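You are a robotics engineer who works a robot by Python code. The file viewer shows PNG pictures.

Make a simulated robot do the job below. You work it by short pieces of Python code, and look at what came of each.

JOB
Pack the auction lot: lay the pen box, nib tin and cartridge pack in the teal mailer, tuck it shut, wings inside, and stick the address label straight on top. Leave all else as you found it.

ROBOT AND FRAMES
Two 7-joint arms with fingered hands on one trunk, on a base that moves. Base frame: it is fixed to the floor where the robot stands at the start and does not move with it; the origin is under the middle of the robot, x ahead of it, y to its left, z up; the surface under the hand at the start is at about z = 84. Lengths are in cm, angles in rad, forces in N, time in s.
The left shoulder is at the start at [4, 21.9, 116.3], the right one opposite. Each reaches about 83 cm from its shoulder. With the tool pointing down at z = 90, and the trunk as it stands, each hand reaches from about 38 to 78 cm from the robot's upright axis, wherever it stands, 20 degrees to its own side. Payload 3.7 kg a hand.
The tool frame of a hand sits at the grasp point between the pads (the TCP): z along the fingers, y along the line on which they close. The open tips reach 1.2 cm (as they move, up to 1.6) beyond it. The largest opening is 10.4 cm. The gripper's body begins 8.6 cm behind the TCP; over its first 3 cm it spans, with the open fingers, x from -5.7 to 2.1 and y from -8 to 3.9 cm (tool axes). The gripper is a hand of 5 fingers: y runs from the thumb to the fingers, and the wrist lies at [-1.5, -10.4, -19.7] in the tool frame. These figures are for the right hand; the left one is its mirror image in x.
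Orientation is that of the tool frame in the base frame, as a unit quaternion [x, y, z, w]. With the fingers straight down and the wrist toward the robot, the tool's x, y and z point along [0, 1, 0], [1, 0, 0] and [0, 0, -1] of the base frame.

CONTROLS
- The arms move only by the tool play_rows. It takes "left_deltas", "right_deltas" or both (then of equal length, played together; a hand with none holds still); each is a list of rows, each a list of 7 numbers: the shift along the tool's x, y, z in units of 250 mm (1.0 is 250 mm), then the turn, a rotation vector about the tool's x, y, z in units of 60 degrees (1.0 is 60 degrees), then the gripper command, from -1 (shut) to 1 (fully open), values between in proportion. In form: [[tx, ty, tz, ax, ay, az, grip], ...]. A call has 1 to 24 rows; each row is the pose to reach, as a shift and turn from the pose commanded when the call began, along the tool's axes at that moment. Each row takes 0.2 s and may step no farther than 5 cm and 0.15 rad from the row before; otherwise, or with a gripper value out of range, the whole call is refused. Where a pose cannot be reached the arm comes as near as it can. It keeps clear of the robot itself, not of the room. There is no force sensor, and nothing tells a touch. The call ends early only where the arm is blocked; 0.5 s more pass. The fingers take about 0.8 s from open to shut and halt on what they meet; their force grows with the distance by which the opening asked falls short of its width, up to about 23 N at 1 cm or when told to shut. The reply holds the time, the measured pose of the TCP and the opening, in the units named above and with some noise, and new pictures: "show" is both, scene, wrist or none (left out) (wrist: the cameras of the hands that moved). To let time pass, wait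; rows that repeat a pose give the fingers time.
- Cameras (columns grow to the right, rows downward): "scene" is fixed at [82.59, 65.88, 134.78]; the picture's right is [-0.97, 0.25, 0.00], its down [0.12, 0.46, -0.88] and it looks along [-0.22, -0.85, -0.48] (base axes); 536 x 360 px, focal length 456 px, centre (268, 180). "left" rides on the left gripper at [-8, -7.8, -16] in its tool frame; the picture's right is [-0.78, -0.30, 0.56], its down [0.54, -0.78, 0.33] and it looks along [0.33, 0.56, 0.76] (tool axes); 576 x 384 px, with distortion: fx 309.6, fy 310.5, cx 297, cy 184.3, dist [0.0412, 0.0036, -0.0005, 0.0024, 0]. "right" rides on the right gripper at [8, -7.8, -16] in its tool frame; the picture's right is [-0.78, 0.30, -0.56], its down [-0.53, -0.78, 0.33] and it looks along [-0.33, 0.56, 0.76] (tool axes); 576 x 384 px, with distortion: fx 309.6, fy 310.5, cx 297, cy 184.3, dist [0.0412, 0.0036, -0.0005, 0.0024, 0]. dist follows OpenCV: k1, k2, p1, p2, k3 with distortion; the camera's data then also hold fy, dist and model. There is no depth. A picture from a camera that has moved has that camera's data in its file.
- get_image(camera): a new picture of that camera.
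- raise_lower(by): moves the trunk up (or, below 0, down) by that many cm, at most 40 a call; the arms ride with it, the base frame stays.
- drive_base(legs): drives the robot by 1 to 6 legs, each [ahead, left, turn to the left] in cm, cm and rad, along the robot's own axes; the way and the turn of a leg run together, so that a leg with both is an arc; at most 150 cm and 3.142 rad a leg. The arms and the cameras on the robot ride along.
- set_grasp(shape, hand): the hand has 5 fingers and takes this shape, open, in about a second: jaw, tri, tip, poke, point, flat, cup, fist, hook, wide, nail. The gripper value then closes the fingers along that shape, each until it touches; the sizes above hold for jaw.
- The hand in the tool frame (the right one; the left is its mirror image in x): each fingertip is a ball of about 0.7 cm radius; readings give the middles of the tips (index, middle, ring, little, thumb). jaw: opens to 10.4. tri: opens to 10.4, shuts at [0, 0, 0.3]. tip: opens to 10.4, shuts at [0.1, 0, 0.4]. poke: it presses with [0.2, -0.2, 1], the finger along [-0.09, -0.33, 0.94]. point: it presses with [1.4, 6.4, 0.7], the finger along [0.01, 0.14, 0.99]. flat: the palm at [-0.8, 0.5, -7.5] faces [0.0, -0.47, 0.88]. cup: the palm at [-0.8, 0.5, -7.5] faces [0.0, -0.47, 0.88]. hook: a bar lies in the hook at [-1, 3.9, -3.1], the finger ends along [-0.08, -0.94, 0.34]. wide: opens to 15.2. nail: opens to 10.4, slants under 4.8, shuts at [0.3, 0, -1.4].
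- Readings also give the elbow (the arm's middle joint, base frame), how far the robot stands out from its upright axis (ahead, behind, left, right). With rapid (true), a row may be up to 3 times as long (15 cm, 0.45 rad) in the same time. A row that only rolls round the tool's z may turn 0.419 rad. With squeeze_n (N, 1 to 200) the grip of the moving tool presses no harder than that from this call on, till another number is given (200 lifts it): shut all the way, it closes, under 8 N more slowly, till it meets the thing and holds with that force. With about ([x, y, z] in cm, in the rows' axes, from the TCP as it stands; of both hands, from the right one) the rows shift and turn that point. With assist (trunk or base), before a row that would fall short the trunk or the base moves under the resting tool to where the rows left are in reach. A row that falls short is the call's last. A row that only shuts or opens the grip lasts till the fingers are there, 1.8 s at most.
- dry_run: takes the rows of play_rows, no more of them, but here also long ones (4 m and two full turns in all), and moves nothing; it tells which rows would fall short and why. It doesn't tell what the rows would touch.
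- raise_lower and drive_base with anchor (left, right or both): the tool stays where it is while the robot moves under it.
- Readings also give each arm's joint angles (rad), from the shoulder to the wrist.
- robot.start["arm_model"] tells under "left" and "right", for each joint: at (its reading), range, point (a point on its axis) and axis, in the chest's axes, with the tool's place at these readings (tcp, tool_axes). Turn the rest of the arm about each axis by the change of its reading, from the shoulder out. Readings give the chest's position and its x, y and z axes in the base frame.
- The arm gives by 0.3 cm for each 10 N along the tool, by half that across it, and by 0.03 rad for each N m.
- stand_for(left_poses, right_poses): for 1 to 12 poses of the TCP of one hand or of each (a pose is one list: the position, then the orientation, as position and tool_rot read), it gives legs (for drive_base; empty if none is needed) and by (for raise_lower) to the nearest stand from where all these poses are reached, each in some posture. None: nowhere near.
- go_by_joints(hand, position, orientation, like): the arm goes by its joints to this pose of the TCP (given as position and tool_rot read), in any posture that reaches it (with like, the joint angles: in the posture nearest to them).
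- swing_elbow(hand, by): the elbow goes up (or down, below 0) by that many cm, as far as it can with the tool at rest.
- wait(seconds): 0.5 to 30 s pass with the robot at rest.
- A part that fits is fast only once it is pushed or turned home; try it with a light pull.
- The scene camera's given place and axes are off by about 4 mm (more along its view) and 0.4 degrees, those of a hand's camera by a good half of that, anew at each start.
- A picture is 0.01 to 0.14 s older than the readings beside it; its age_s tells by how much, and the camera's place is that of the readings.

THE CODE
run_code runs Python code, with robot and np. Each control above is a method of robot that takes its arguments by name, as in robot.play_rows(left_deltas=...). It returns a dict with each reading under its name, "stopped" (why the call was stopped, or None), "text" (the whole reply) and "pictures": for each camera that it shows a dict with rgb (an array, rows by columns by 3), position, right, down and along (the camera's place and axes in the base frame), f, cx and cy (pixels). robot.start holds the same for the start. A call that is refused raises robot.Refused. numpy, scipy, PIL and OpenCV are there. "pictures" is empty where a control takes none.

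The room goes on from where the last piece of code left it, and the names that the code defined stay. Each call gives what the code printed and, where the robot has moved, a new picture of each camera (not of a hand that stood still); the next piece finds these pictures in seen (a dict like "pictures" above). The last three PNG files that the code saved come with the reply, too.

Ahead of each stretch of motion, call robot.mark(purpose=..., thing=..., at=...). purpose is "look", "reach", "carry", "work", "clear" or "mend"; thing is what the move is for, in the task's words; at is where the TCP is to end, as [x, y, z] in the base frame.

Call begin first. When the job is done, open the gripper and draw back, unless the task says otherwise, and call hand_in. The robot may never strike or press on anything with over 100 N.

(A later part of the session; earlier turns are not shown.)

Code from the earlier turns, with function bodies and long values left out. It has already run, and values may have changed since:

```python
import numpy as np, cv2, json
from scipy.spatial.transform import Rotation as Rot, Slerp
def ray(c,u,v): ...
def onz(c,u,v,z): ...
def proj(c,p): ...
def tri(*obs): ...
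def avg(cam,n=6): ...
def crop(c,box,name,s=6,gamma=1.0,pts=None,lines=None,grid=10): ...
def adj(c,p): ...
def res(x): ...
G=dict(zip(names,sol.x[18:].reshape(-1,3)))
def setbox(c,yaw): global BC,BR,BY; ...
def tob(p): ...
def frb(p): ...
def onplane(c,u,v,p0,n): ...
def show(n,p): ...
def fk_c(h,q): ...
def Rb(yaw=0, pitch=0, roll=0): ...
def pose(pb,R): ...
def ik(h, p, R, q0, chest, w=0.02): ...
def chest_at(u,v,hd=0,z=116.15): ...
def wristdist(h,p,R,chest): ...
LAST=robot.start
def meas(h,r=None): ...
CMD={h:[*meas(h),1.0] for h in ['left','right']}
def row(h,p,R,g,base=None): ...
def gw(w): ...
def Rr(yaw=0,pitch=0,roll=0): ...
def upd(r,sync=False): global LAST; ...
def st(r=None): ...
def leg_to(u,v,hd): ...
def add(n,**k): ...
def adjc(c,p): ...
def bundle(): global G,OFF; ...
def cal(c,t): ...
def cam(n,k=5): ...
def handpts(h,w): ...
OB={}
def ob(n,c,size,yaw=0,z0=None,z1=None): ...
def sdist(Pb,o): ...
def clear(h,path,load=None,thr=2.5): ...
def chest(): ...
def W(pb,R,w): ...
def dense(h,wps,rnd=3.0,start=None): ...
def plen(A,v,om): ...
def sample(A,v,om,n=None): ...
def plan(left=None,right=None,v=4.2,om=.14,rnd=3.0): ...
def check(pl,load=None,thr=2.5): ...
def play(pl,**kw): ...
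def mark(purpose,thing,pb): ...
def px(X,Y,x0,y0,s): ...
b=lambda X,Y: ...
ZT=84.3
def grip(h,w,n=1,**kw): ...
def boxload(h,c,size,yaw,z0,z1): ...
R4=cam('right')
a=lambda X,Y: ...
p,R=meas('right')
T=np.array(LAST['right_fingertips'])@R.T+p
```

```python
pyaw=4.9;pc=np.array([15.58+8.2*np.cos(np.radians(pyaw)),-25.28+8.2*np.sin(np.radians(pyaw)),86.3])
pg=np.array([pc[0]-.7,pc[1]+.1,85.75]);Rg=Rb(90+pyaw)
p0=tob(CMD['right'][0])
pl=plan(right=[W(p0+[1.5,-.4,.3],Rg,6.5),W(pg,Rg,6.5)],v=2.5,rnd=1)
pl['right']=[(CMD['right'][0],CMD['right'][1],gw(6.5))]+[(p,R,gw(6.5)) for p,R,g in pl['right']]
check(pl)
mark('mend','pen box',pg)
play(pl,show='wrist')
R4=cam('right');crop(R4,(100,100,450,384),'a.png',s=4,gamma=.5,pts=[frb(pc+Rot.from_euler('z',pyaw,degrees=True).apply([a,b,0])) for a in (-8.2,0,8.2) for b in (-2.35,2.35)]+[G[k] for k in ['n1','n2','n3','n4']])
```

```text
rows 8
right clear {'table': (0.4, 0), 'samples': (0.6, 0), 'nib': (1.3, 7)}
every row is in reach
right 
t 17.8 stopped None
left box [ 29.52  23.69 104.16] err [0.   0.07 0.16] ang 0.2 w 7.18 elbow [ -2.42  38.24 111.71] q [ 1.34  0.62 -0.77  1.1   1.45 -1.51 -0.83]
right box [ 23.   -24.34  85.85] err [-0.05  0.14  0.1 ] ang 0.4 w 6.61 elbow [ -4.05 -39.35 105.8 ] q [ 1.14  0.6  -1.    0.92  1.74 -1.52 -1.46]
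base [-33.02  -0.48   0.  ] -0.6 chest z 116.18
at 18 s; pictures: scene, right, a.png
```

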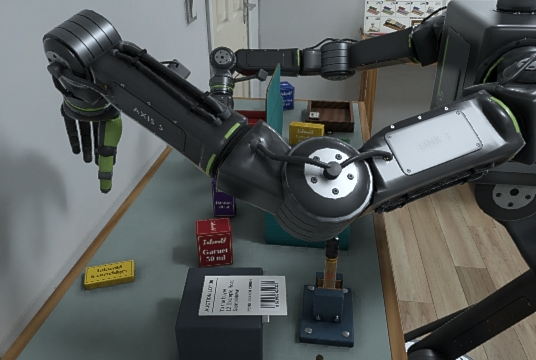

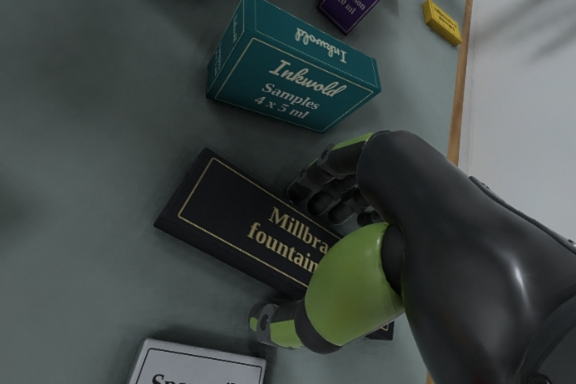

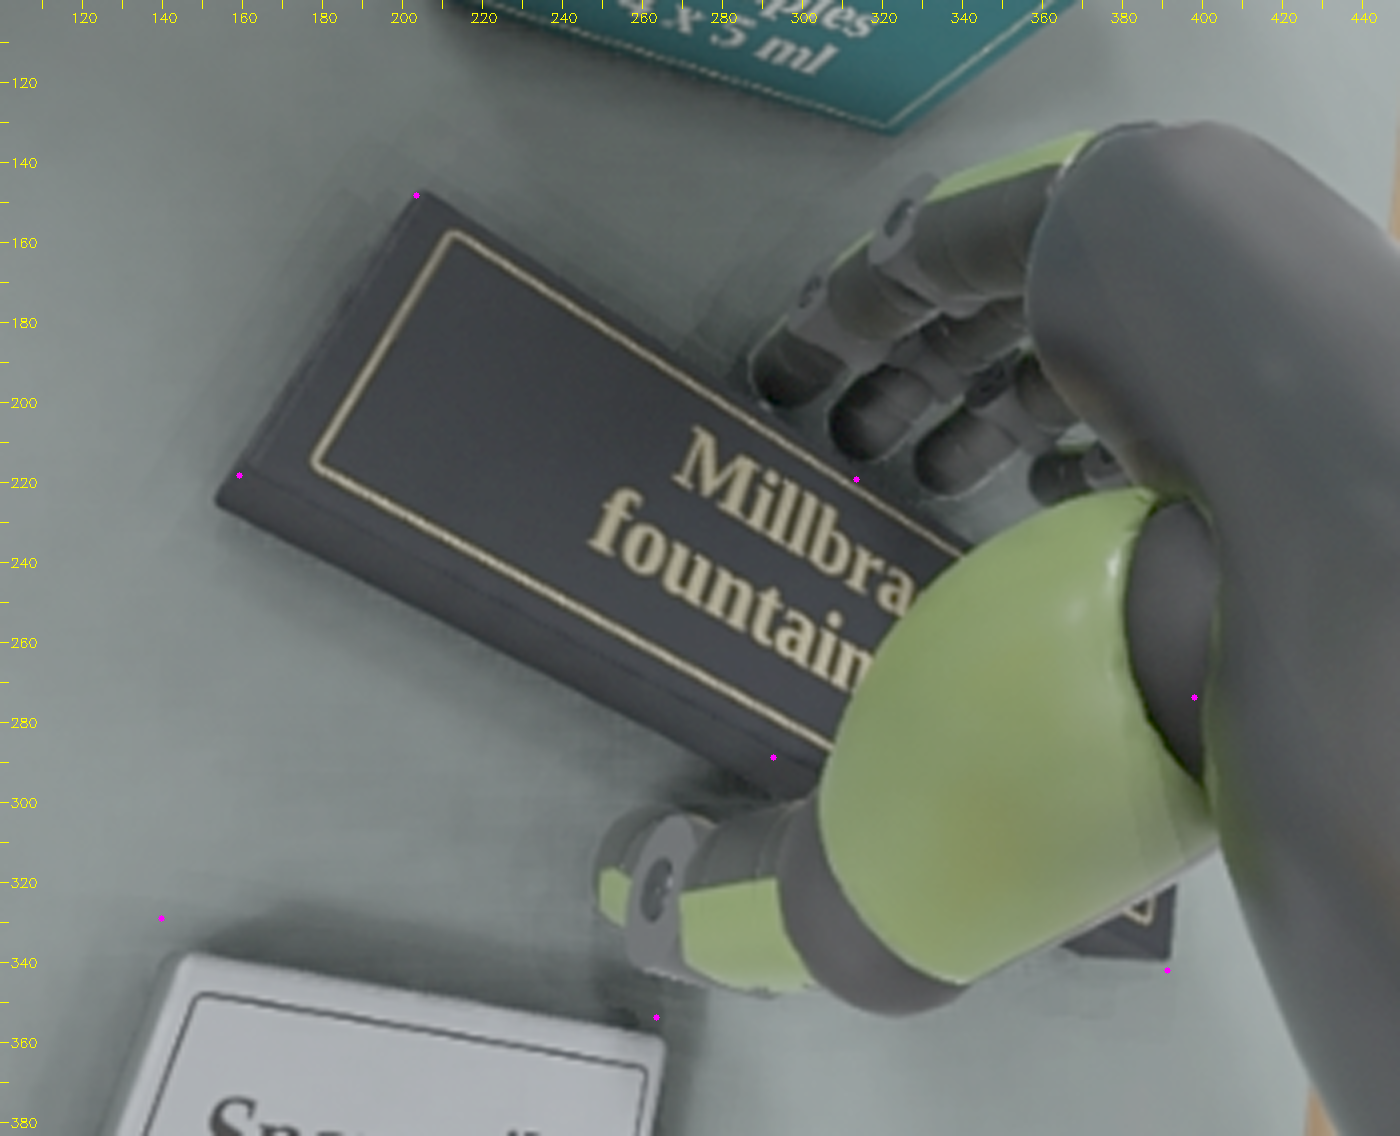

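```python
p,R=meas('right')
def intool(c,u,v,x,h='right'):
    p,R=meas(h);return (onplane(c,u,v,p+R[:,0]*x,R[:,0])-p)@R
for n,uv in [('PIP',(325,153)),('DIP',(302,172)),('tip',(297,191)),('thumbIP',(264,321.5))]:
    print(n,[intool(R4,*uv,x) for x in (0.6,1.4,1.9,2.3)])
print(LAST['right_fingertips'])
mark('reach','pen box',pg)
r=grip('right',0,squeeze_n=12,show='wrist');print(r['right_fingertips'])
R5=cam('right');crop(R5,(100,100,450,384),'a.png',s=4,gamma=.5)
```

```text
PIP [array([ 0.6 ,  6.39, -1.57]), array([ 1.4 ,  4.9 , -3.08]), array([ 1.9 ,  3.97, -4.03]), array([ 2.3 ,  3.23, -4.78])]
DIP [array([0.6 , 5.88, 0.97]), array([ 1.4 ,  4.45, -0.81]), array([ 1.9 ,  3.55, -1.92]), array([ 2.3 ,  2.83, -2.81])]
tip [array([0.6 , 3.96, 0.64]), array([ 1.4 ,  2.72, -1.1 ]), array([ 1.9 ,  1.95, -2.19]), array([ 2.3 ,  1.34, -3.06])]
thumbIP [array([ 0.6 , -4.95, -0.97]), array([ 1.4 , -5.26, -2.55]), array([ 1.9 , -5.44, -3.53]), array([ 2.3 , -5.6 , -4.32])]
[[0.57, 3.97, 0.48], [-1.08, 3.97, 0.48], [-2.78, 4.03, -0.04], [-4.29, 4.09, -1.14], [0.02, -4.08, 0.23]]
t 19.3 stopped None
left box [ 29.53  23.67 104.16] err [0.02 0.06 0.16] ang 0.2 w 7.18 elbow [ -2.42  38.24 111.71] q [ 1.35  0.61 -0.77  1.09  1.45 -1.51 -0.83]
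right box [ 23.03 -24.36  85.82] err [-0.02  0.12  0.07] ang 0.3 w 4.23 elbow [ -4.05 -39.35 105.8 ] q [ 1.14  0.6  -1.    0.92  1.74 -1.52 -1.46]
base [-33.02  -0.48   0.  ] -0.6 chest z 116.18
[[0.6, 2.64, 0.36], [-1.17, 2.69, 0.42], [-2.81, 2.69, 0.02], [-4.27, 2.44, -1.21], [0.1, -3.15, 0.37]]
at 19 s; pictures: scene, right, a.png
```

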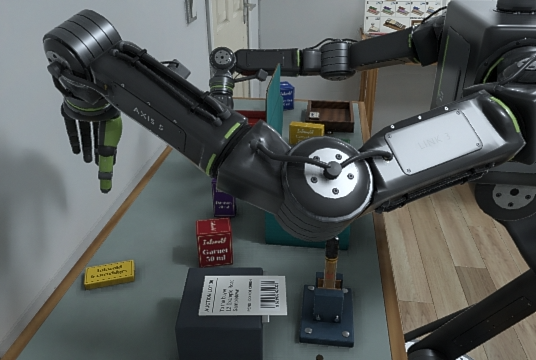

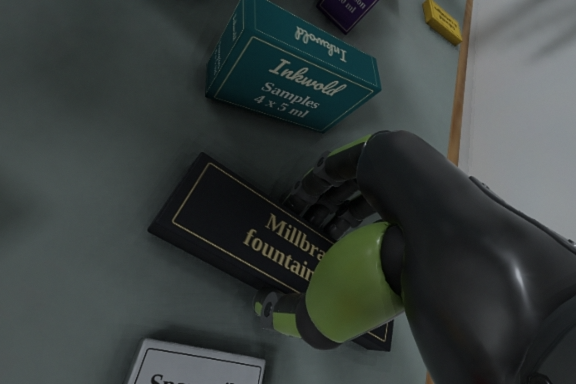

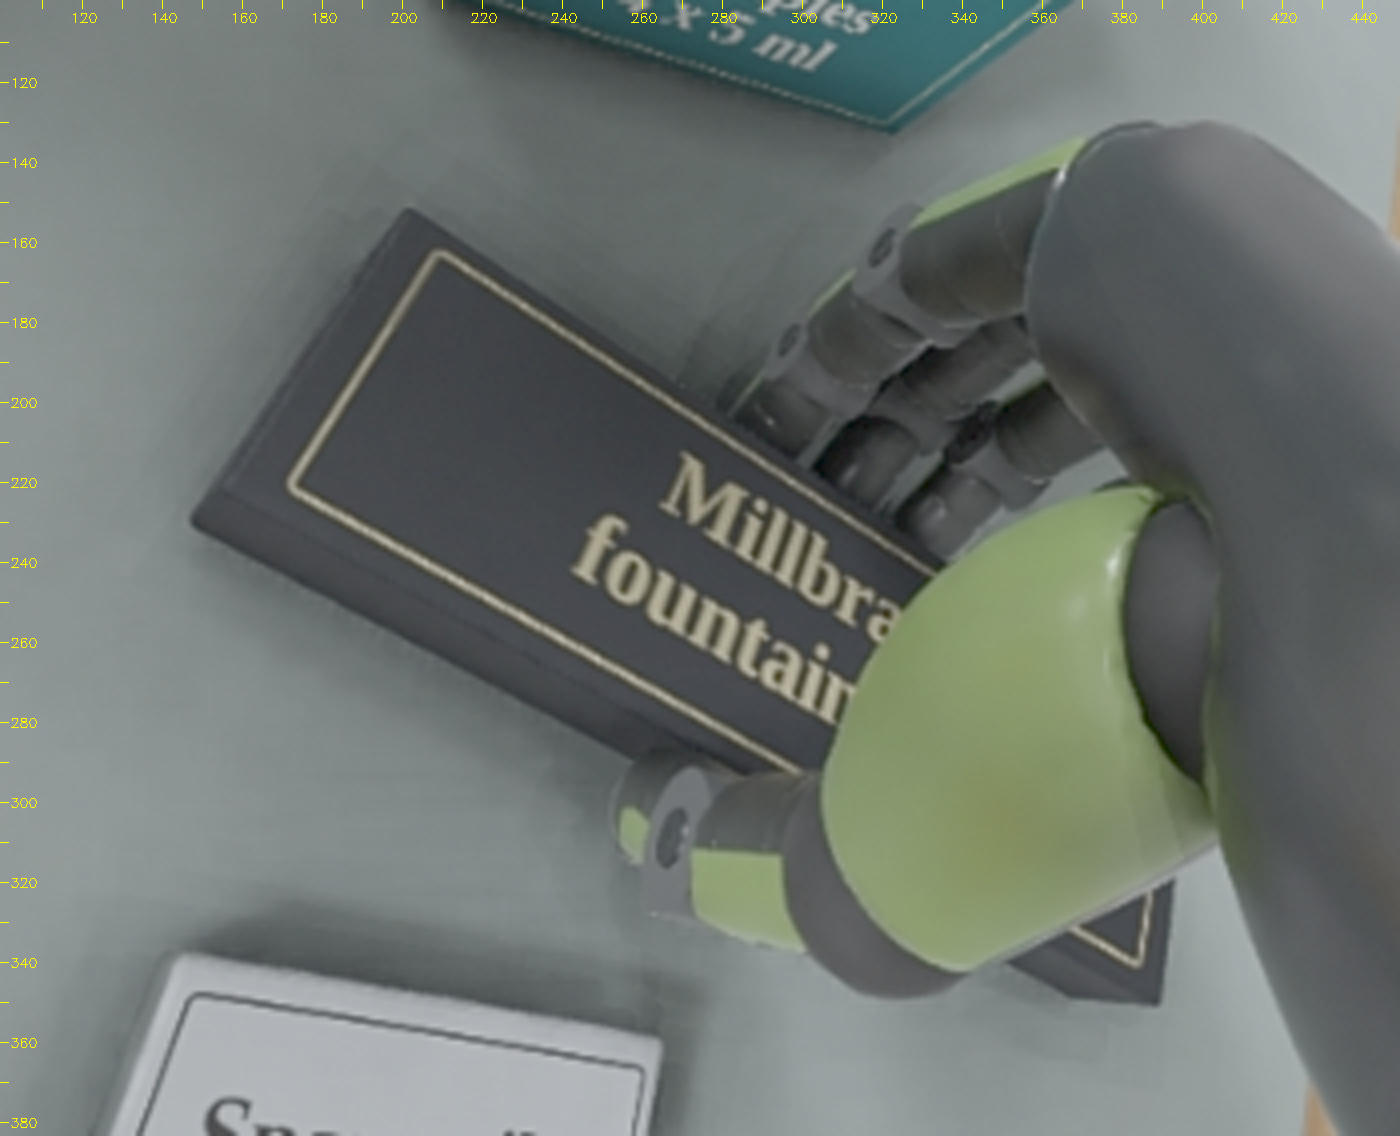

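```python
a=lambda X,Y:px(X,Y,100,100,4)
g1,g2,g3=[tob(onz(R5,*a(*XY),86.3)) for XY in [(440,253),(290,486),(1141,967)]]
print(g1,g2,g3);pc=(g1+g3)/2;pyaw=np.degrees(np.arctan2(*(g3-g2)[[1,0]]));print(pc,pyaw)
PEN=boxload('right',pc,(16.4,4.7),pyaw,ZT,86.3);print(PEN.mean(0))
def handpts(h,w):
    s=1 if h=='right' else -1;P=[];t=w/2+.7
    def seg(a,b,r0,r1,n=4):
        for k in np.linspace(0,1,n): P.append([*(np.array(a)*(1-k)+np.array(b)*k),r0*(1-k)+r1*k])
    for x,x2,dz in [(0.6,1.0,0),(-1.1,-0.9,0),(-2.8,-2.8,-.4),(-4.3,-4.6,-1.6)]:
        pip=(x2,2.3+.56*t,-3.9+dz*.7)
        seg((x,t,.4+dz),pip,.72,.9);seg(pip,(x2,2.8,-8.3+dz*.5),.9,1.2);seg((x2,2.8,-8.3+dz*.5),(-1.5+(x2+1.5)*.5,-5,-14),1.3,2.4)
    ip=(.1,-t*.75-1.9,-1.9);mp=(.4,-t*.35-3.1,-5.6)
    seg((0,-t,.3),ip,.75,.95);seg(ip,mp,.95,1.4);seg(mp,(0,-5.6,-11.5),1.4,2.4)
    seg((-1.5,-7.1,-15.3),(-1.5,-10.4,-19.7),3.8,5,3);P.append([8,-7.8,-16,2.5])
    P=np.array(P);P[:,0]*=s;return P
def WG(pb,R,g=-1): return (frb(pb),R,g)
dy=pyaw-4.9
pv=np.array([2.1,0.6,86.15])
wp=[WG([22.5,-24.6,92],Rb(94.9)),WG([15,-26,97.5],Rb(80)),WG([1,-24,98],Rb(35)),WG([-1,-11,98],Rb(5)),WG([1.2,0.6,97],Rb(-dy))]
pl=plan(right=wp,rnd=4)
_c=clear
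def clear(h,path,load=None,thr=2.5,wmin=0):
    _c(h,[(p,R,max(g,gw(WMIN[h]))) for p,R,g in path],load,thr)
WMIN={'left':0,'right':4.4}
check(pl,{'right':PEN})
```

```text
[ 16.14 -23.5   86.3 ] [ 16.37 -27.42  86.3 ] [ 31.58 -26.45  86.3 ]
[ 23.86 -24.97  86.3 ] 3.670585470458417
[-0.78 -0.68  0.52  0.  ]
rows 18
right clear {'table': (2.4, 0), 'load-table': (2.0, 0), 'wingR': (2.2, 12), 'lid': (1.0, 17), 'tuck': (1.8, 17)}
right hand would fall short: row 11, 12, 13, 14, 15, 16, 17, 18 (row 11: joint 4 at its end (1 is at the shoulder); short by 0.7 cm and 0.035 rad; another posture of the arm reaches the last pose; with assist the robot looks for a place from which the rows are in reach)
right
at 19 s; pictures: scene
```

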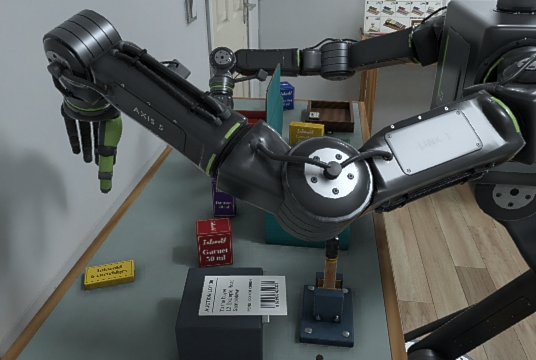

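```python
wp=[WG([22.5,-24.6,92],Rb(94.9)),WG([14,-26,97],Rb(90)),WG([-0.5,-24,97],Rb(70)),WG([-2,-10,97],Rb(45)),WG([-1,-2,97],Rb(18)),WG([1.0,0.9,96],Rb(-dy))]
pl=plan(right=wp,rnd=4)
check(pl,{'right':PEN})
```

```text
rows 18
right clear {'table': (2.4, 0), 'load-table': (2.0, 0), 'wingR': (1.7, 9), 'load-wingR': (1.3, 10), 'lid': (1.2, 17), 'tuck': (2.3, 17)}
right hand would fall short: row 11, 12, 13, 14, 15, 16, 17, 18 (row 11: joint 4 at its end (1 is at the shoulder); short by 3.4 cm and 0.122 rad; another posture of the arm reaches the last pose; with assist the robot looks for a place from which the rows are in reach)
right
at 19 s; pictures: scene
```

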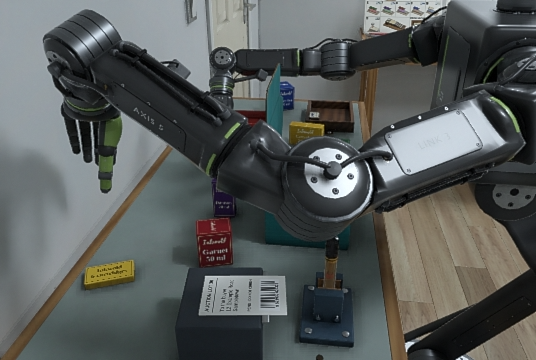

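```python
def qpath(h,path,q0=None,ch=None,w=0.05):
    q=np.array(LAST[h+'_joint angles']) if q0 is None else q0;ch=ch or chest();out=[]
    for p,R,g in path:
        q,e=ik(h,p,R,q,ch,w);_,_,pts,_=fk_c(h,q)
        out.append(np.r_[q,e,wristdist(h,p,R,ch)[0],tob(ch[0]+ch[1]@pts[3])])
    return np.array(out)
print(qpath('right',pl['right']))
for name,wp in {
 'A':[WG([22.5,-24.6,92],Rb(94.9)),WG([14,-26,95.5],Rb(94)),WG([-3.8,-24,95.5],Rb(92)),WG([-3.8,-8,95.5],Rb(88)),WG([-2,-1,95.5],Rb(45)),WG([1.0,0.9,95.5],Rb(-dy))],
 'B':[WG([22.5,-24.6,92],Rb(94.9)),WG([14,-26,95.5],Rb(94,0,4)),WG([-3.8,-24,95.5],Rb(92,0,10)),WG([-3.8,-8,95.5],Rb(88,0,10)),WG([-2,-1,95.5],Rb(45,0,3)),WG([1.0,0.9,95.5],Rb(-dy))]}.items():
    pl=plan(right=wp,rnd=4);print(name);check(pl,{'right':PEN});print(qpath('right',pl['right'])[8:])
```

```text
[[  1.17   0.6   -0.99   0.93   1.75  -1.54  -1.43   0.    56.3   -3.75 -39.2  106.62]
 [  1.19   0.66  -0.98   1.04   1.77  -1.58  -1.34   0.    54.9   -4.39 -40.65 107.66]
 [  1.18   0.77  -0.95   1.25   1.8   -1.57  -1.21   0.    51.86  -6.54 -43.42 108.12]
 [  1.14   0.89  -0.92   1.46   1.84  -1.54  -1.08   0.    48.2   -9.36 -46.19 108.51]
 [  1.09   1.02  -0.89   1.67   1.87  -1.47  -0.94   0.    43.85 -12.72 -48.76 109.06]
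 [  1.02   1.16  -0.87   1.89   1.88  -1.35  -0.79   0.    39.02 -16.44 -50.94 110.02]
 [  0.97   1.3   -0.87   2.09   1.87  -1.22  -0.64   0.    34.15 -20.26 -52.63 111.73]
 [  0.94   1.41  -0.87   2.29   1.8   -1.09  -0.42   0.    29.05 -23.07 -53.5  113.4 ]
 [  0.96   1.34  -0.88   2.42   1.58  -1.08  -0.06   0.    25.28 -21.34 -53.   112.31]
 [  0.8    1.08  -0.67   2.48   1.35  -1.33   0.26   0.53  22.82 -16.57 -49.87 106.15]
 [  0.72   0.69  -0.55   2.48   1.14  -1.72   0.44   1.58  21.29 -11.31 -41.9   98.41]
 [  0.71   0.43  -0.6    2.48   0.91  -1.98   0.57   1.81  20.99  -8.64 -34.62  95.08]
 [  0.86   0.42  -0.82   2.48   0.82  -1.98   0.85   1.44  21.56  -5.75 -34.04  97.91]
 [  1.03   0.39  -1.05   2.48   0.77  -1.98   1.16   0.57  22.81  -2.9  -33.17 101.56]
 [  1.18   0.35  -1.24   2.45   0.77  -1.98   1.44   0.    24.61  -0.57 -31.63 105.32]
 [  1.3    0.28  -1.36   2.37   0.81  -1.98   1.65   0.    26.74   1.   -29.61 108.43]
 [  1.37   0.24  -1.43   2.31   0.84  -1.98   1.78   0.    28.37   1.73 -28.12 110.2 ]
 [  1.39   0.22  -1.45   2.28   0.86  -1.98   1.84   0.    29.1    1.97 -27.45 110.88]]
A
rows 24
right clear {'table': (2.5, 0), 'load-table': (2.0, 0), 'load-wingR': (1.9, 9), 'load-front': (2.2, 18), 'load-sideR': (2.2, 12), 'load-lid': (1.2, 14), 'lid': (1.2, 21), 'tuck': (2.5, 22)}
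every row is in reach
right 
[[  0.9    1.35  -0.88   2.31   1.92  -1.2   -0.75   0.    28.47 -21.64 -53.02 111.97]
 [  0.95   1.21  -0.92   2.35   1.79  -1.2   -0.55   0.    27.18 -18.08 -51.57 109.86]
 [  1.     1.06  -0.96   2.38   1.67  -1.22  -0.35   0.    26.54 -14.19 -49.3  107.99]
 [  1.04   0.9   -1.02   2.39   1.52  -1.24  -0.15   0.    26.28 -10.48 -46.35 106.51]
 [  1.05   0.81  -1.05   2.41   1.36  -1.27   0.09   0.    25.57  -8.62 -44.42 105.67]
 [  1.05   0.76  -1.06   2.44   1.23  -1.32   0.3    0.    24.85  -7.54 -43.06 105.09]
 [  1.06   0.69  -1.08   2.46   1.11  -1.39   0.5    0.    24.35  -6.29 -41.31 104.46]
 [  1.06   0.61  -1.11   2.47   0.99  -1.49   0.68   0.    24.12  -4.97 -39.17 103.86]
 [  1.07   0.52  -1.14   2.46   0.89  -1.59   0.85   0.    24.21  -3.72 -36.82 103.37]
 [  1.08   0.45  -1.17   2.45   0.81  -1.7    0.99   0.    24.48  -2.81 -34.74 103.04]
 [  1.08   0.39  -1.19   2.44   0.75  -1.8    1.12   0.    24.91  -2.16 -32.96 102.79]
 [  1.09   0.33  -1.21   2.41   0.69  -1.9    1.24   0.    25.59  -1.61 -31.11 102.57]
 [  1.12   0.28  -1.25   2.38   0.68  -1.98   1.39   0.    26.53  -0.78 -29.59 103.4 ]
 [  1.26   0.26  -1.37   2.33   0.75  -1.98   1.62   0.    27.72   0.82 -28.76 107.09]
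 [  1.34   0.23  -1.44   2.3    0.81  -1.98   1.77   0.    28.68   1.6  -27.9  109.42]
 [  1.38   0.22  -1.46   2.28   0.84  -1.98   1.83   0.    29.12   1.87 -27.49 110.34]]
B
rows 24
right clear {'table': (2.5, 0), 'load-table': (2.0, 0), 'load-wingR': (2.0, 10), 'sideR': (2.5, 10), 'load-sideR': (0.7, 10), 'load-lid': (1.2, 14), 'lid': (1.2, 21), 'load-front': (2.4, 16), 'tuck': (2.5, 22)}
every row is in reach
right 
[[  0.94   1.24  -0.91   2.19   1.99  -1.34  -0.69   0.    31.65 -18.97 -51.99 110.38]
 [  0.98   1.13  -0.94   2.23   1.9   -1.31  -0.53   0.    30.53 -15.95 -50.43 108.83]
 [  1.02   1.    -0.99   2.25   1.8   -1.29  -0.36   0.    29.96 -12.71 -48.26 107.46]
 [  1.05   0.87  -1.03   2.27   1.68  -1.27  -0.18   0.    29.55  -9.69 -45.68 106.4 ]
 [  1.07   0.82  -1.06   2.31   1.52  -1.25   0.05   0.    28.3   -8.48 -44.43 105.98]
 [  1.07   0.78  -1.07   2.36   1.38  -1.26   0.26   0.    27.03  -7.74 -43.56 105.66]
 [  1.07   0.72  -1.09   2.4    1.22  -1.31   0.47   0.    25.94  -6.71 -42.22 105.18]
 [  1.08   0.65  -1.12   2.43   1.08  -1.4    0.67   0.    25.12  -5.45 -40.38 104.64]
 [  1.09   0.57  -1.15   2.45   0.95  -1.51   0.86   0.    24.68  -4.12 -38.13 104.16]
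 [  1.1    0.49  -1.18   2.45   0.85  -1.62   1.01   0.    24.64  -3.04 -36.   103.86]
 [  1.11   0.43  -1.2    2.44   0.79  -1.73   1.15   0.    24.94  -2.2  -34.1  103.68]
 [  1.12   0.36  -1.23   2.41   0.73  -1.85   1.28   0.    25.54  -1.48 -32.09 103.54]
 [  1.12   0.3   -1.25   2.38   0.69  -1.96   1.39   0.    26.45  -0.89 -30.02 103.41]
 [  1.25   0.26  -1.36   2.34   0.74  -1.98   1.61   0.    27.66   0.66 -28.89 106.69]
 [  1.34   0.23  -1.43   2.3    0.81  -1.98   1.77   0.    28.65   1.57 -27.95 109.31]
 [  1.38   0.22  -1.46   2.28   0.84  -1.98   1.83   0.    29.12   1.87 -27.49 110.34]]
at 19 s; pictures: scene
```

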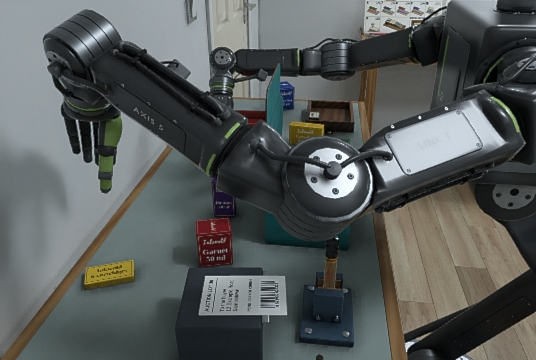

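```python
def armclear(h,path,thr=5):
    Q=qpath(h,path);ch=chest();out={}
    for i,q in enumerate(Q):
        pts=fk_c(h,q[:7])[2];sh,el,wr=[tob(ch[0]+ch[1]@pts[k]) for k in (1,3,5)]
        Pb=np.array([[*el,7.5]]+[[*(el+(wr-el)*t),5.5] for t in np.linspace(.2,1,5)]+[[*(el+(sh-el)*t),6] for t in np.linspace(.2,.8,4)])
        for n,o in OB.items():
            d=sdist(Pb,o)
            if d<thr and d<out.get(n,(9e9,))[0]: out[n]=(round(float(d),1),i)
    print(h,'arm',out,'ikerr',Q[:,7].max().round(2),'elbow end',Q[-1,9:],'q',Q[-1,:7])
wp=[WG([22.5,-24.6,92],Rb(94.9)),WG([14,-26,96],Rb(94)),WG([-3.8,-24,96],Rb(92)),WG([-3.8,-8,95.8],Rb(88)),WG([-2.2,-1,95.5],Rb(45)),WG([1.0,0.9,95],Rb(-dy))]
pl=plan(right=wp,rnd=4);check(pl,{'right':PEN});armclear('right',pl['right'])
mark('carry','pen box',[2.2,.8,86.1])
play(pl,show='wrist')
```

```text
rows 24
right clear {'table': (2.5, 0), 'load-table': (2.0, 0), 'load-wingR': (1.9, 9), 'load-lid': (1.3, 14), 'load-front': (2.0, 18), 'load-sideR': (2.2, 18), 'lid': (1.2, 21)}
every row is in reach
right 
right arm {'yellow': (3.8, 19)} ikerr 0.0 elbow end [  1.75 -27.53 109.79] q [ 1.36  0.22 -1.47  2.28  0.81 -1.98  1.82]
t 25.2 stopped None
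left box [ 29.48  23.8  104.01] err [-0.04  0.19  0.01] ang 0.2 w 7.18 elbow [ -2.47  38.54 111.7 ] q [ 1.34  0.61 -0.77  1.09  1.45 -1.5  -0.83]
right box [ 1.13  0.96 94.96] err [ 0.13  0.06 -0.04] ang 0.2 w 4.09 elbow [  1.51 -27.47 109.41] q [ 1.34  0.22 -1.45  2.29  0.81 -1.99  1.81]
base [-33.02  -0.48   0.  ] -0.6 chest z 116.22
at 25 s; pictures: scene, right
```

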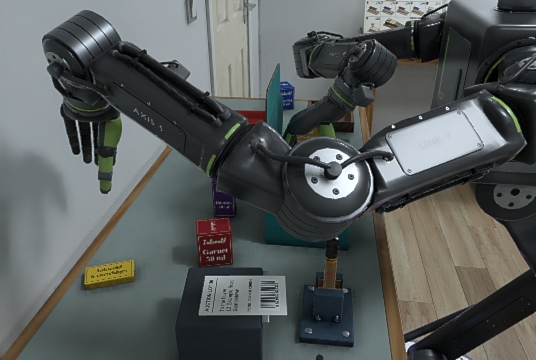

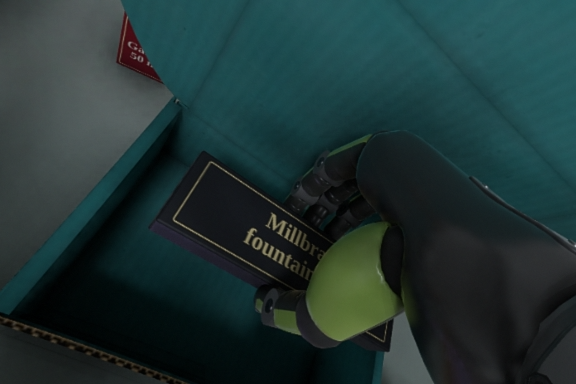

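```python
def boxlines(z=91.8):
    Ls=[]
    for hu,hv,zz in [(7.42,11.62,z),(7.12,10.6,z),(7.12,10.6,84.6)]:
        c=[frb([a*hu,b*hv,zz]) for a,b in [(-1,-1),(-1,1),(1,1),(1,-1)]]
        Ls+=[(c[i],c[(i+1)%4]) for i in range(4)]
    return Ls
R6=cam('right');crop(R6,(0,0,576,384),'a.png',s=3,gamma=.5,lines=boxlines()+[(frb([7.2,10.45,92]),frb([7.2,10.45,106.6])),(frb([7.2,10.45,106.6]),frb([7.2,-10.45,106.6]))])
S2=cam('scene');crop(S2,(260,40,400,170),'b.png',s=8,gamma=.6)
```

```text
at 25 s; pictures: a.png, b.png
```

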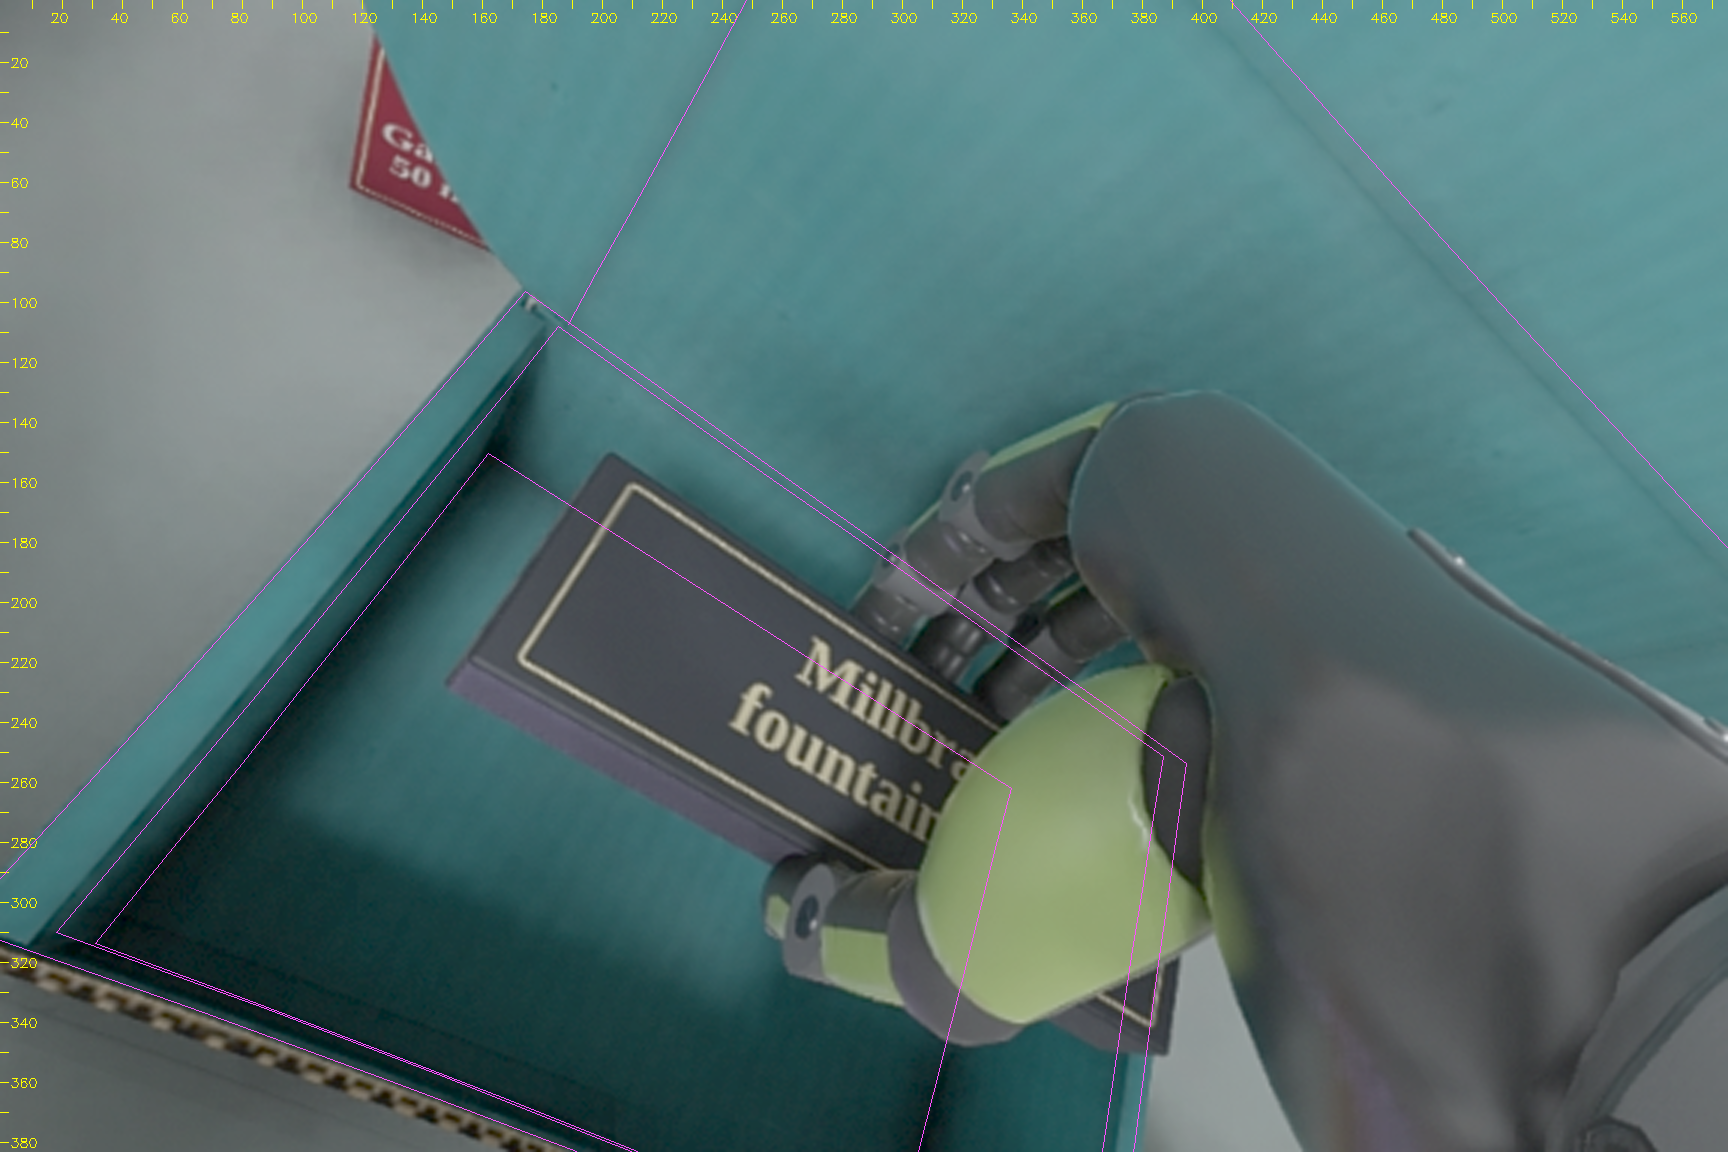

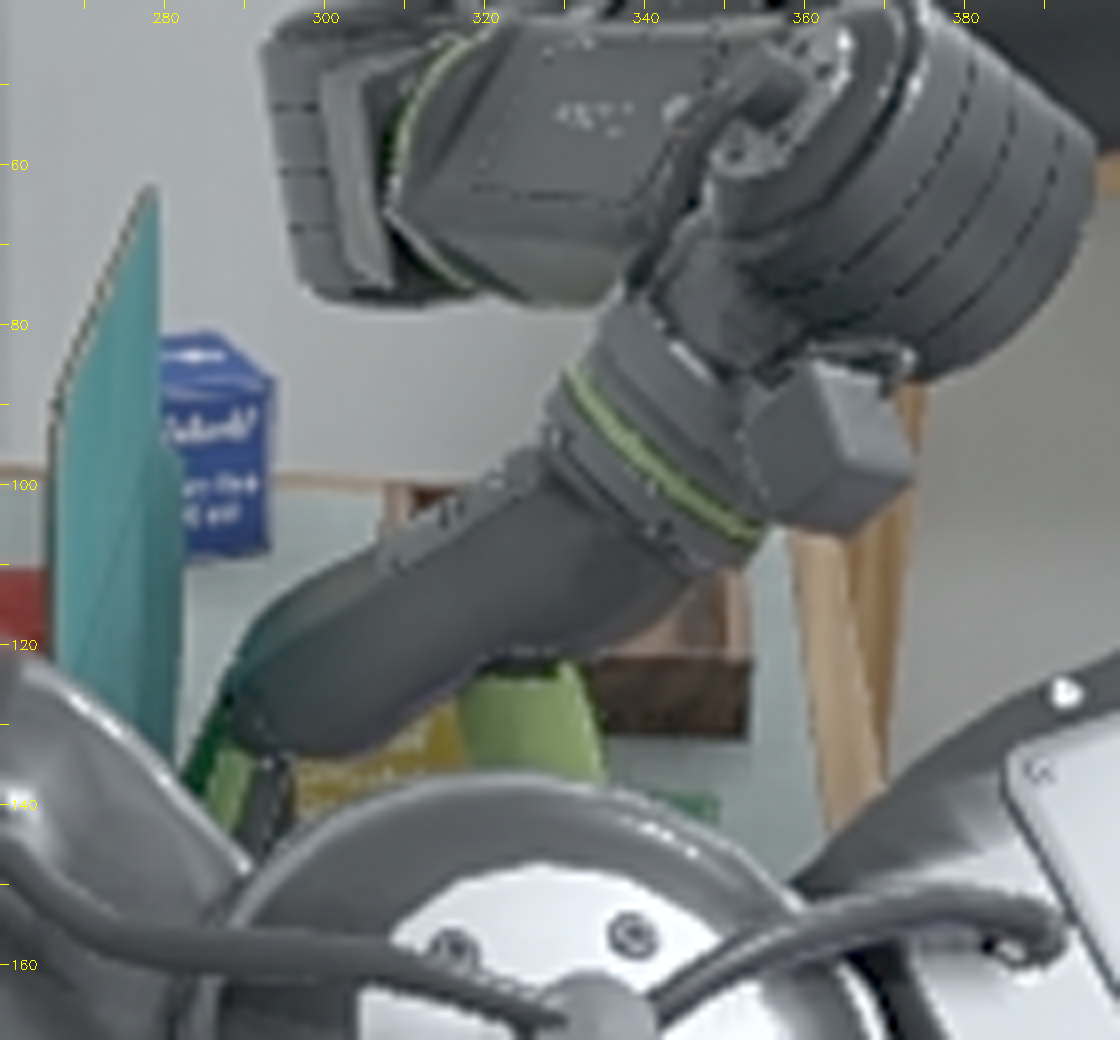

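```python
Rp=Rb(-dy)
pl=plan(right=[WG([1.9,.8,91],Rp),WG([2.0,.8,86.1],Rp)],v=2.6,rnd=1.5)
check(pl,{'right':PEN});armclear('right',pl['right'])
play(pl)
mark('clear','pen box',[2,.8,89])
r=grip('right',5.5,show='wrist');print(r['right_fingertips'])
R7=cam('right');crop(R7,(0,0,576,384),'a.png',s=3,gamma=.45,lines=boxlines())
```

```text
rows 6
right clear {'lid': (0.2, 4), 'load-sideL': (2.4, 5), 'load-sideR': (2.4, 5), 'load-table': (0.4, 5), 'table': (0.8, 5)}
every row is in reach
right 
right arm {'wingR': (5.0, 3)} ikerr 0.0 elbow end [ -0.08 -29.07 105.36] q [ 1.22  0.27 -1.67  2.19  0.56 -1.8   1.81]
t 26.8 stopped None
left box [ 29.48  23.8  104.01] err [-0.04  0.19  0.01] ang 0.2 w 7.18 elbow [ -2.23  38.3  111.69] q [ 1.34  0.61 -0.77  1.09  1.45 -1.5  -0.83]
right box [ 2.06  0.72 85.98] err [ 0.06 -0.08 -0.12] ang 0.2 w 4.05 elbow [  1.03 -28.74 108.27] q [ 1.32  0.26 -1.76  2.2   0.62 -1.74  1.92]
base [-33.02  -0.48   0.  ] -0.6 chest z 116.12
t 28.1 stopped None
left box [ 29.47  23.8  104.02] err [-0.05  0.18  0.02] ang 0.2 w 7.18 elbow [ -2.4   38.23 111.75] q [ 1.34  0.61 -0.77  1.09  1.45 -1.5  -0.83]
right box [ 2.04  0.75 86.02] err [ 0.04 -0.05 -0.08] ang 0.2 w 5.73 elbow [  1.03 -28.74 108.27] q [ 1.32  0.25 -1.76  2.2   0.62 -1.74  1.92]
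base [-33.02  -0.48   0.  ] -0.6 chest z 116.12
[[0.66, 3.53, 0.38], [-1.01, 3.75, 0.28], [-2.7, 3.53, -0.04], [-4.36, 3.71, -1.1], [0.08, -3.6, 0.26]]
at 28 s; pictures: scene, right, a.png
```

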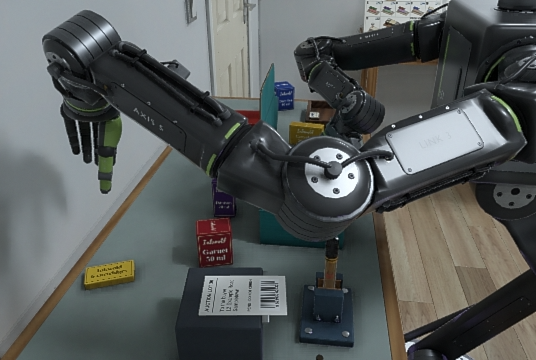

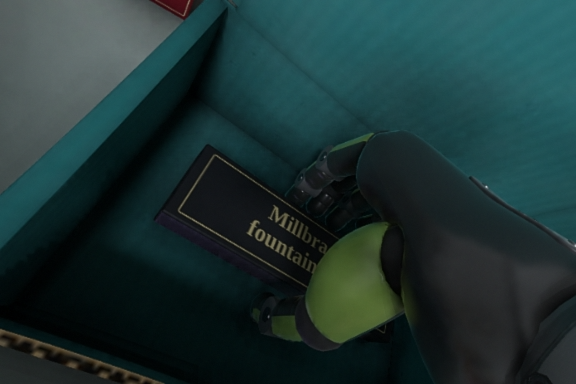

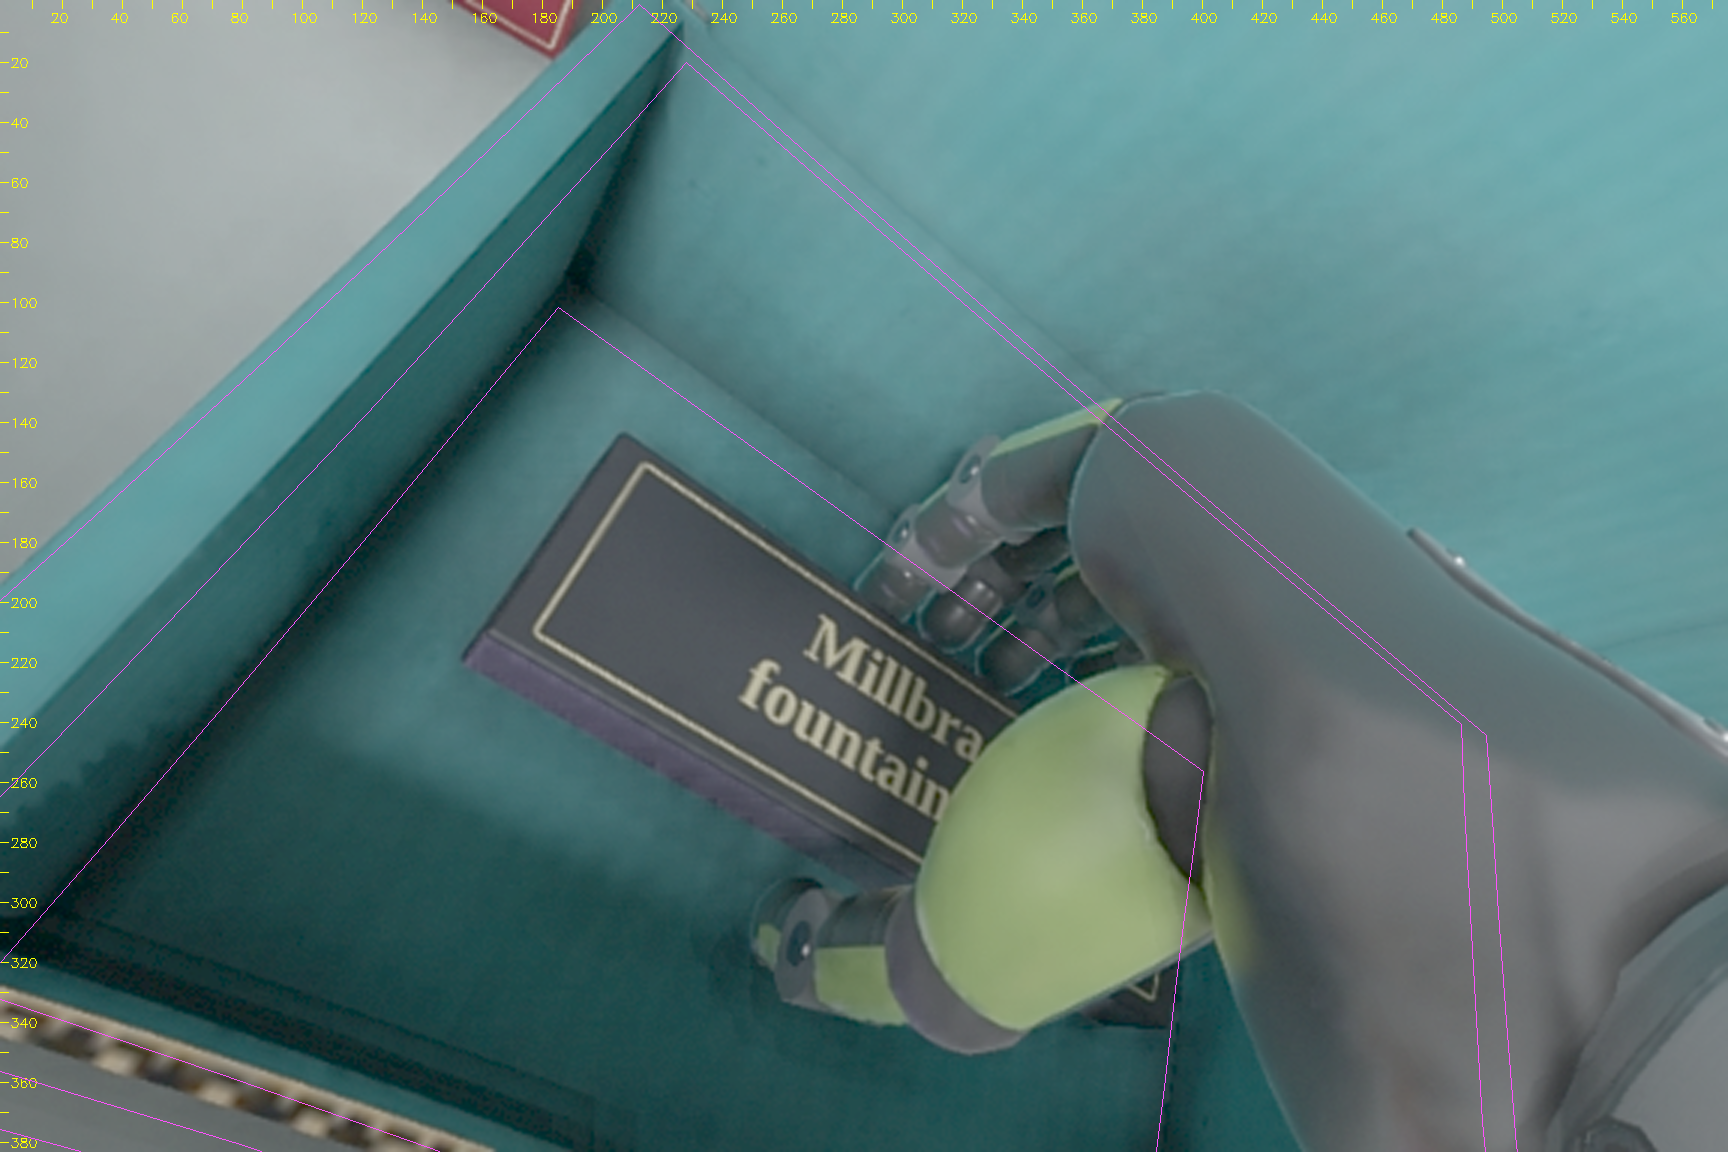

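```python
a=lambda X,Y:px(X,Y,0,0,3)
for n,z,L in [('Lin',91.8,[(0,745),(340,380),(680,25)]),('Lout',91.8,[(0,580),(610,0)]),('Fin',91.8,[(0,985),(490,1148)]),('Fout',91.8,[(0,1020),(390,1150)]),('backfloor',84.6,[(600,295),(900,510)]),('hinge',92,[(760,80),(1110,380)]),('pen',86.6,[(645,463),(536,632),(1153,998)]),('penbot',84.6,[(462,659),(900,895)])]:
    print(n,[tob(onz(R7,*a(*XY),z)) for XY in L])
S3=cam('scene');crop(S3,(245,50,365,260),'a.png',s=6,gamma=.6,lines=boxlines())
```

```text
Lin [array([-5.23, 10.86, 91.8 ]), array([-0.82, 11.  , 91.8 ]), array([ 7.71, 11.01, 91.8 ])]
Lout [array([-4.11, 11.73, 91.8 ]), array([ 7.03, 11.92, 91.8 ])]
Fin [array([-6.66,  9.7 , 91.8 ]), array([-6.6 ,  5.66, 91.8 ])]
Fout [array([-6.86,  9.54, 91.8 ]), array([-6.85,  6.47, 91.8 ])]
backfloor [array([ 8.09, 10.09, 84.6 ]), array([ 8.26,  1.33, 84.6 ])]
hinge [array([ 7.76,  9.59, 92.  ]), array([ 7.99,  1.32, 92.  ])]
pen [array([ 3.8 ,  7.46, 86.6 ]), array([-0.2 ,  7.45, 86.6 ]), array([-0.23, -7.8 , 86.6 ])]
penbot [array([-0.55,  8.12, 84.6 ]), array([-0.39, -2.1 , 84.6 ])]
at 28 s; pictures: a.png
```

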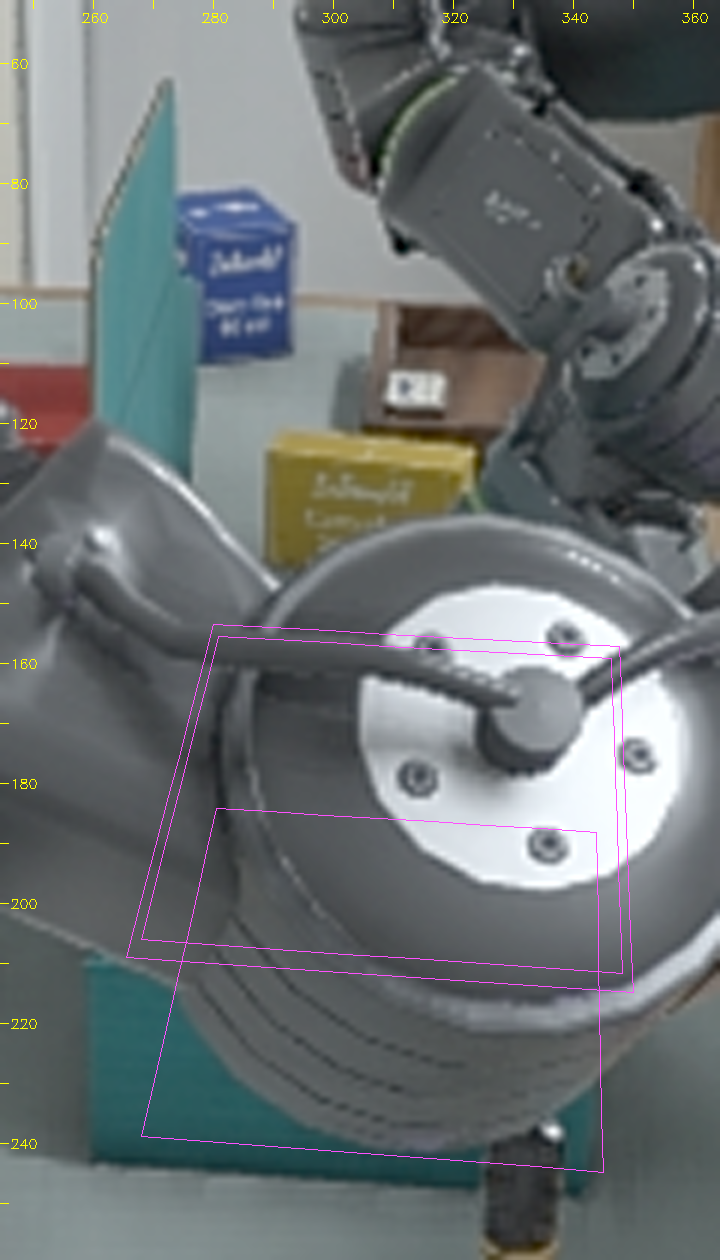

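```python
def handpts(h,w):
    s=1 if h=='right' else -1;P=[];t=w/2+.7
    def seg(a,b,r0,r1,n=4):
        for k in np.linspace(0,1,n): P.append([*(np.array(a)*(1-k)+np.array(b)*k),r0*(1-k)+r1*k])
    for x,x2,dz,dy in [(0.6,1.0,0,-.3),(-1.1,-0.9,0,0),(-2.8,-2.8,-.4,-.2),(-4.3,-4.6,-1.55-.7*max(0,w-6)/4.4,-.8)]:
        pip=(x2,3.1+.56*t+dy,-3.9+dz*.7)
        seg((x,t,.4+dz),pip,.72,.9);seg(pip,(x2,2.8,-8.3+dz*.5),.9,1.2);seg((x2,2.8,-8.3+dz*.5),(-1.5+(x2+1.5)*.5,-5,-14),1.3,2.4)
    ip=(.1,-t*.75-1.9,-1.9);mp=(.4,-t*.35-3.1,-5.6)
    seg((0,-t,.3),ip,.75,.95);seg(ip,mp,.95,1.4);seg(mp,(0,-5.6,-11.5),1.4,2.4)
    seg((-1.5,-7.1,-15.3),(-1.5,-10.4,-19.7),3.8,5,3);P.append([8,-7.8,-16,2.5])
    P=np.array(P);P[:,0]*=s;return P
MP=np.array([0.85,0.25,0.6])
def m2b(p): return Rot.from_euler('z',MP[2],degrees=True).apply(np.array(p,float))+[MP[0],MP[1],0]
def b2m(p): return Rot.from_euler('z',-MP[2],degrees=True).apply(np.array(p,float)-[MP[0],MP[1],0])
def mob(n,c,size,z0,z1): ob(n,m2b([c[0],c[1],0]),size,MP[2],z0,z1)
def mailer():
    mob('front',(-7.35,0),(.3,23.2),ZT,91.8);mob('sideL',(0,11.15),(14.8,.95),ZT,91.8);mob('sideR',(0,-11.15),(14.8,.95),ZT,91.8)
    mob('lid',(7.35,0),(.3,21),ZT,106.6);mob('tuck',(7.35,0),(.3,20),106.6,113);mob('wingL',(7.35,13.6),(.3,6.2),92.5,105.5);mob('wingR',(7.35,-13.6),(.3,6.2),92.5,105.5)
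mailer();ob('penbox',(2.0,-.15),(4.7,16.4),0,84.6,86.6)
def boxlines(z=91.8):
    Ls=[]
    for hu,hv,zz in [(7.5,11.62,z),(7.2,10.68,z),(7.2,10.68,84.6),(7.5,11.62,ZT)]:
        c=[frb(m2b([a*hu,b*hv,zz])) for a,b in [(-1,-1),(-1,1),(1,1),(1,-1)]]
        Ls+=[(c[i],c[(i+1)%4]) for i in range(4)]
    return Ls
WMIN['right']=0
Rn=Rb(90,0,5)
wp=[W([1.8,.8,89],Rp,5.5),W([0.6,.5,94.3],Rb(4),5.5),W([-2.5,-1.5,94.5],Rb(50),7),W([-4.2,-3.3,93],Rb(88,0,5),8),W([-4.2,-3.3,86.45],Rn,8)]
pl=plan(right=wp,rnd=2);check(pl);armclear('right',pl['right'])
```

```text
rows 16
right clear {'lid': (0.3, 0), 'penbox': (0.2, 15), 'front': (0.6, 14), 'sideR': (0.8, 14), 'table': (1.0, 15)}
every row is in reach
right 
right arm {'tuck': (4.5, 15), 'wingR': (3.7, 15), 'lid': (4.3, 15)} ikerr 0.0 elbow end [ -5.23 -42.44 110.47] q [ 1.35  0.74 -1.71  2.21  1.43 -0.8  -0.13]
at 28 s; pictures: scene
```

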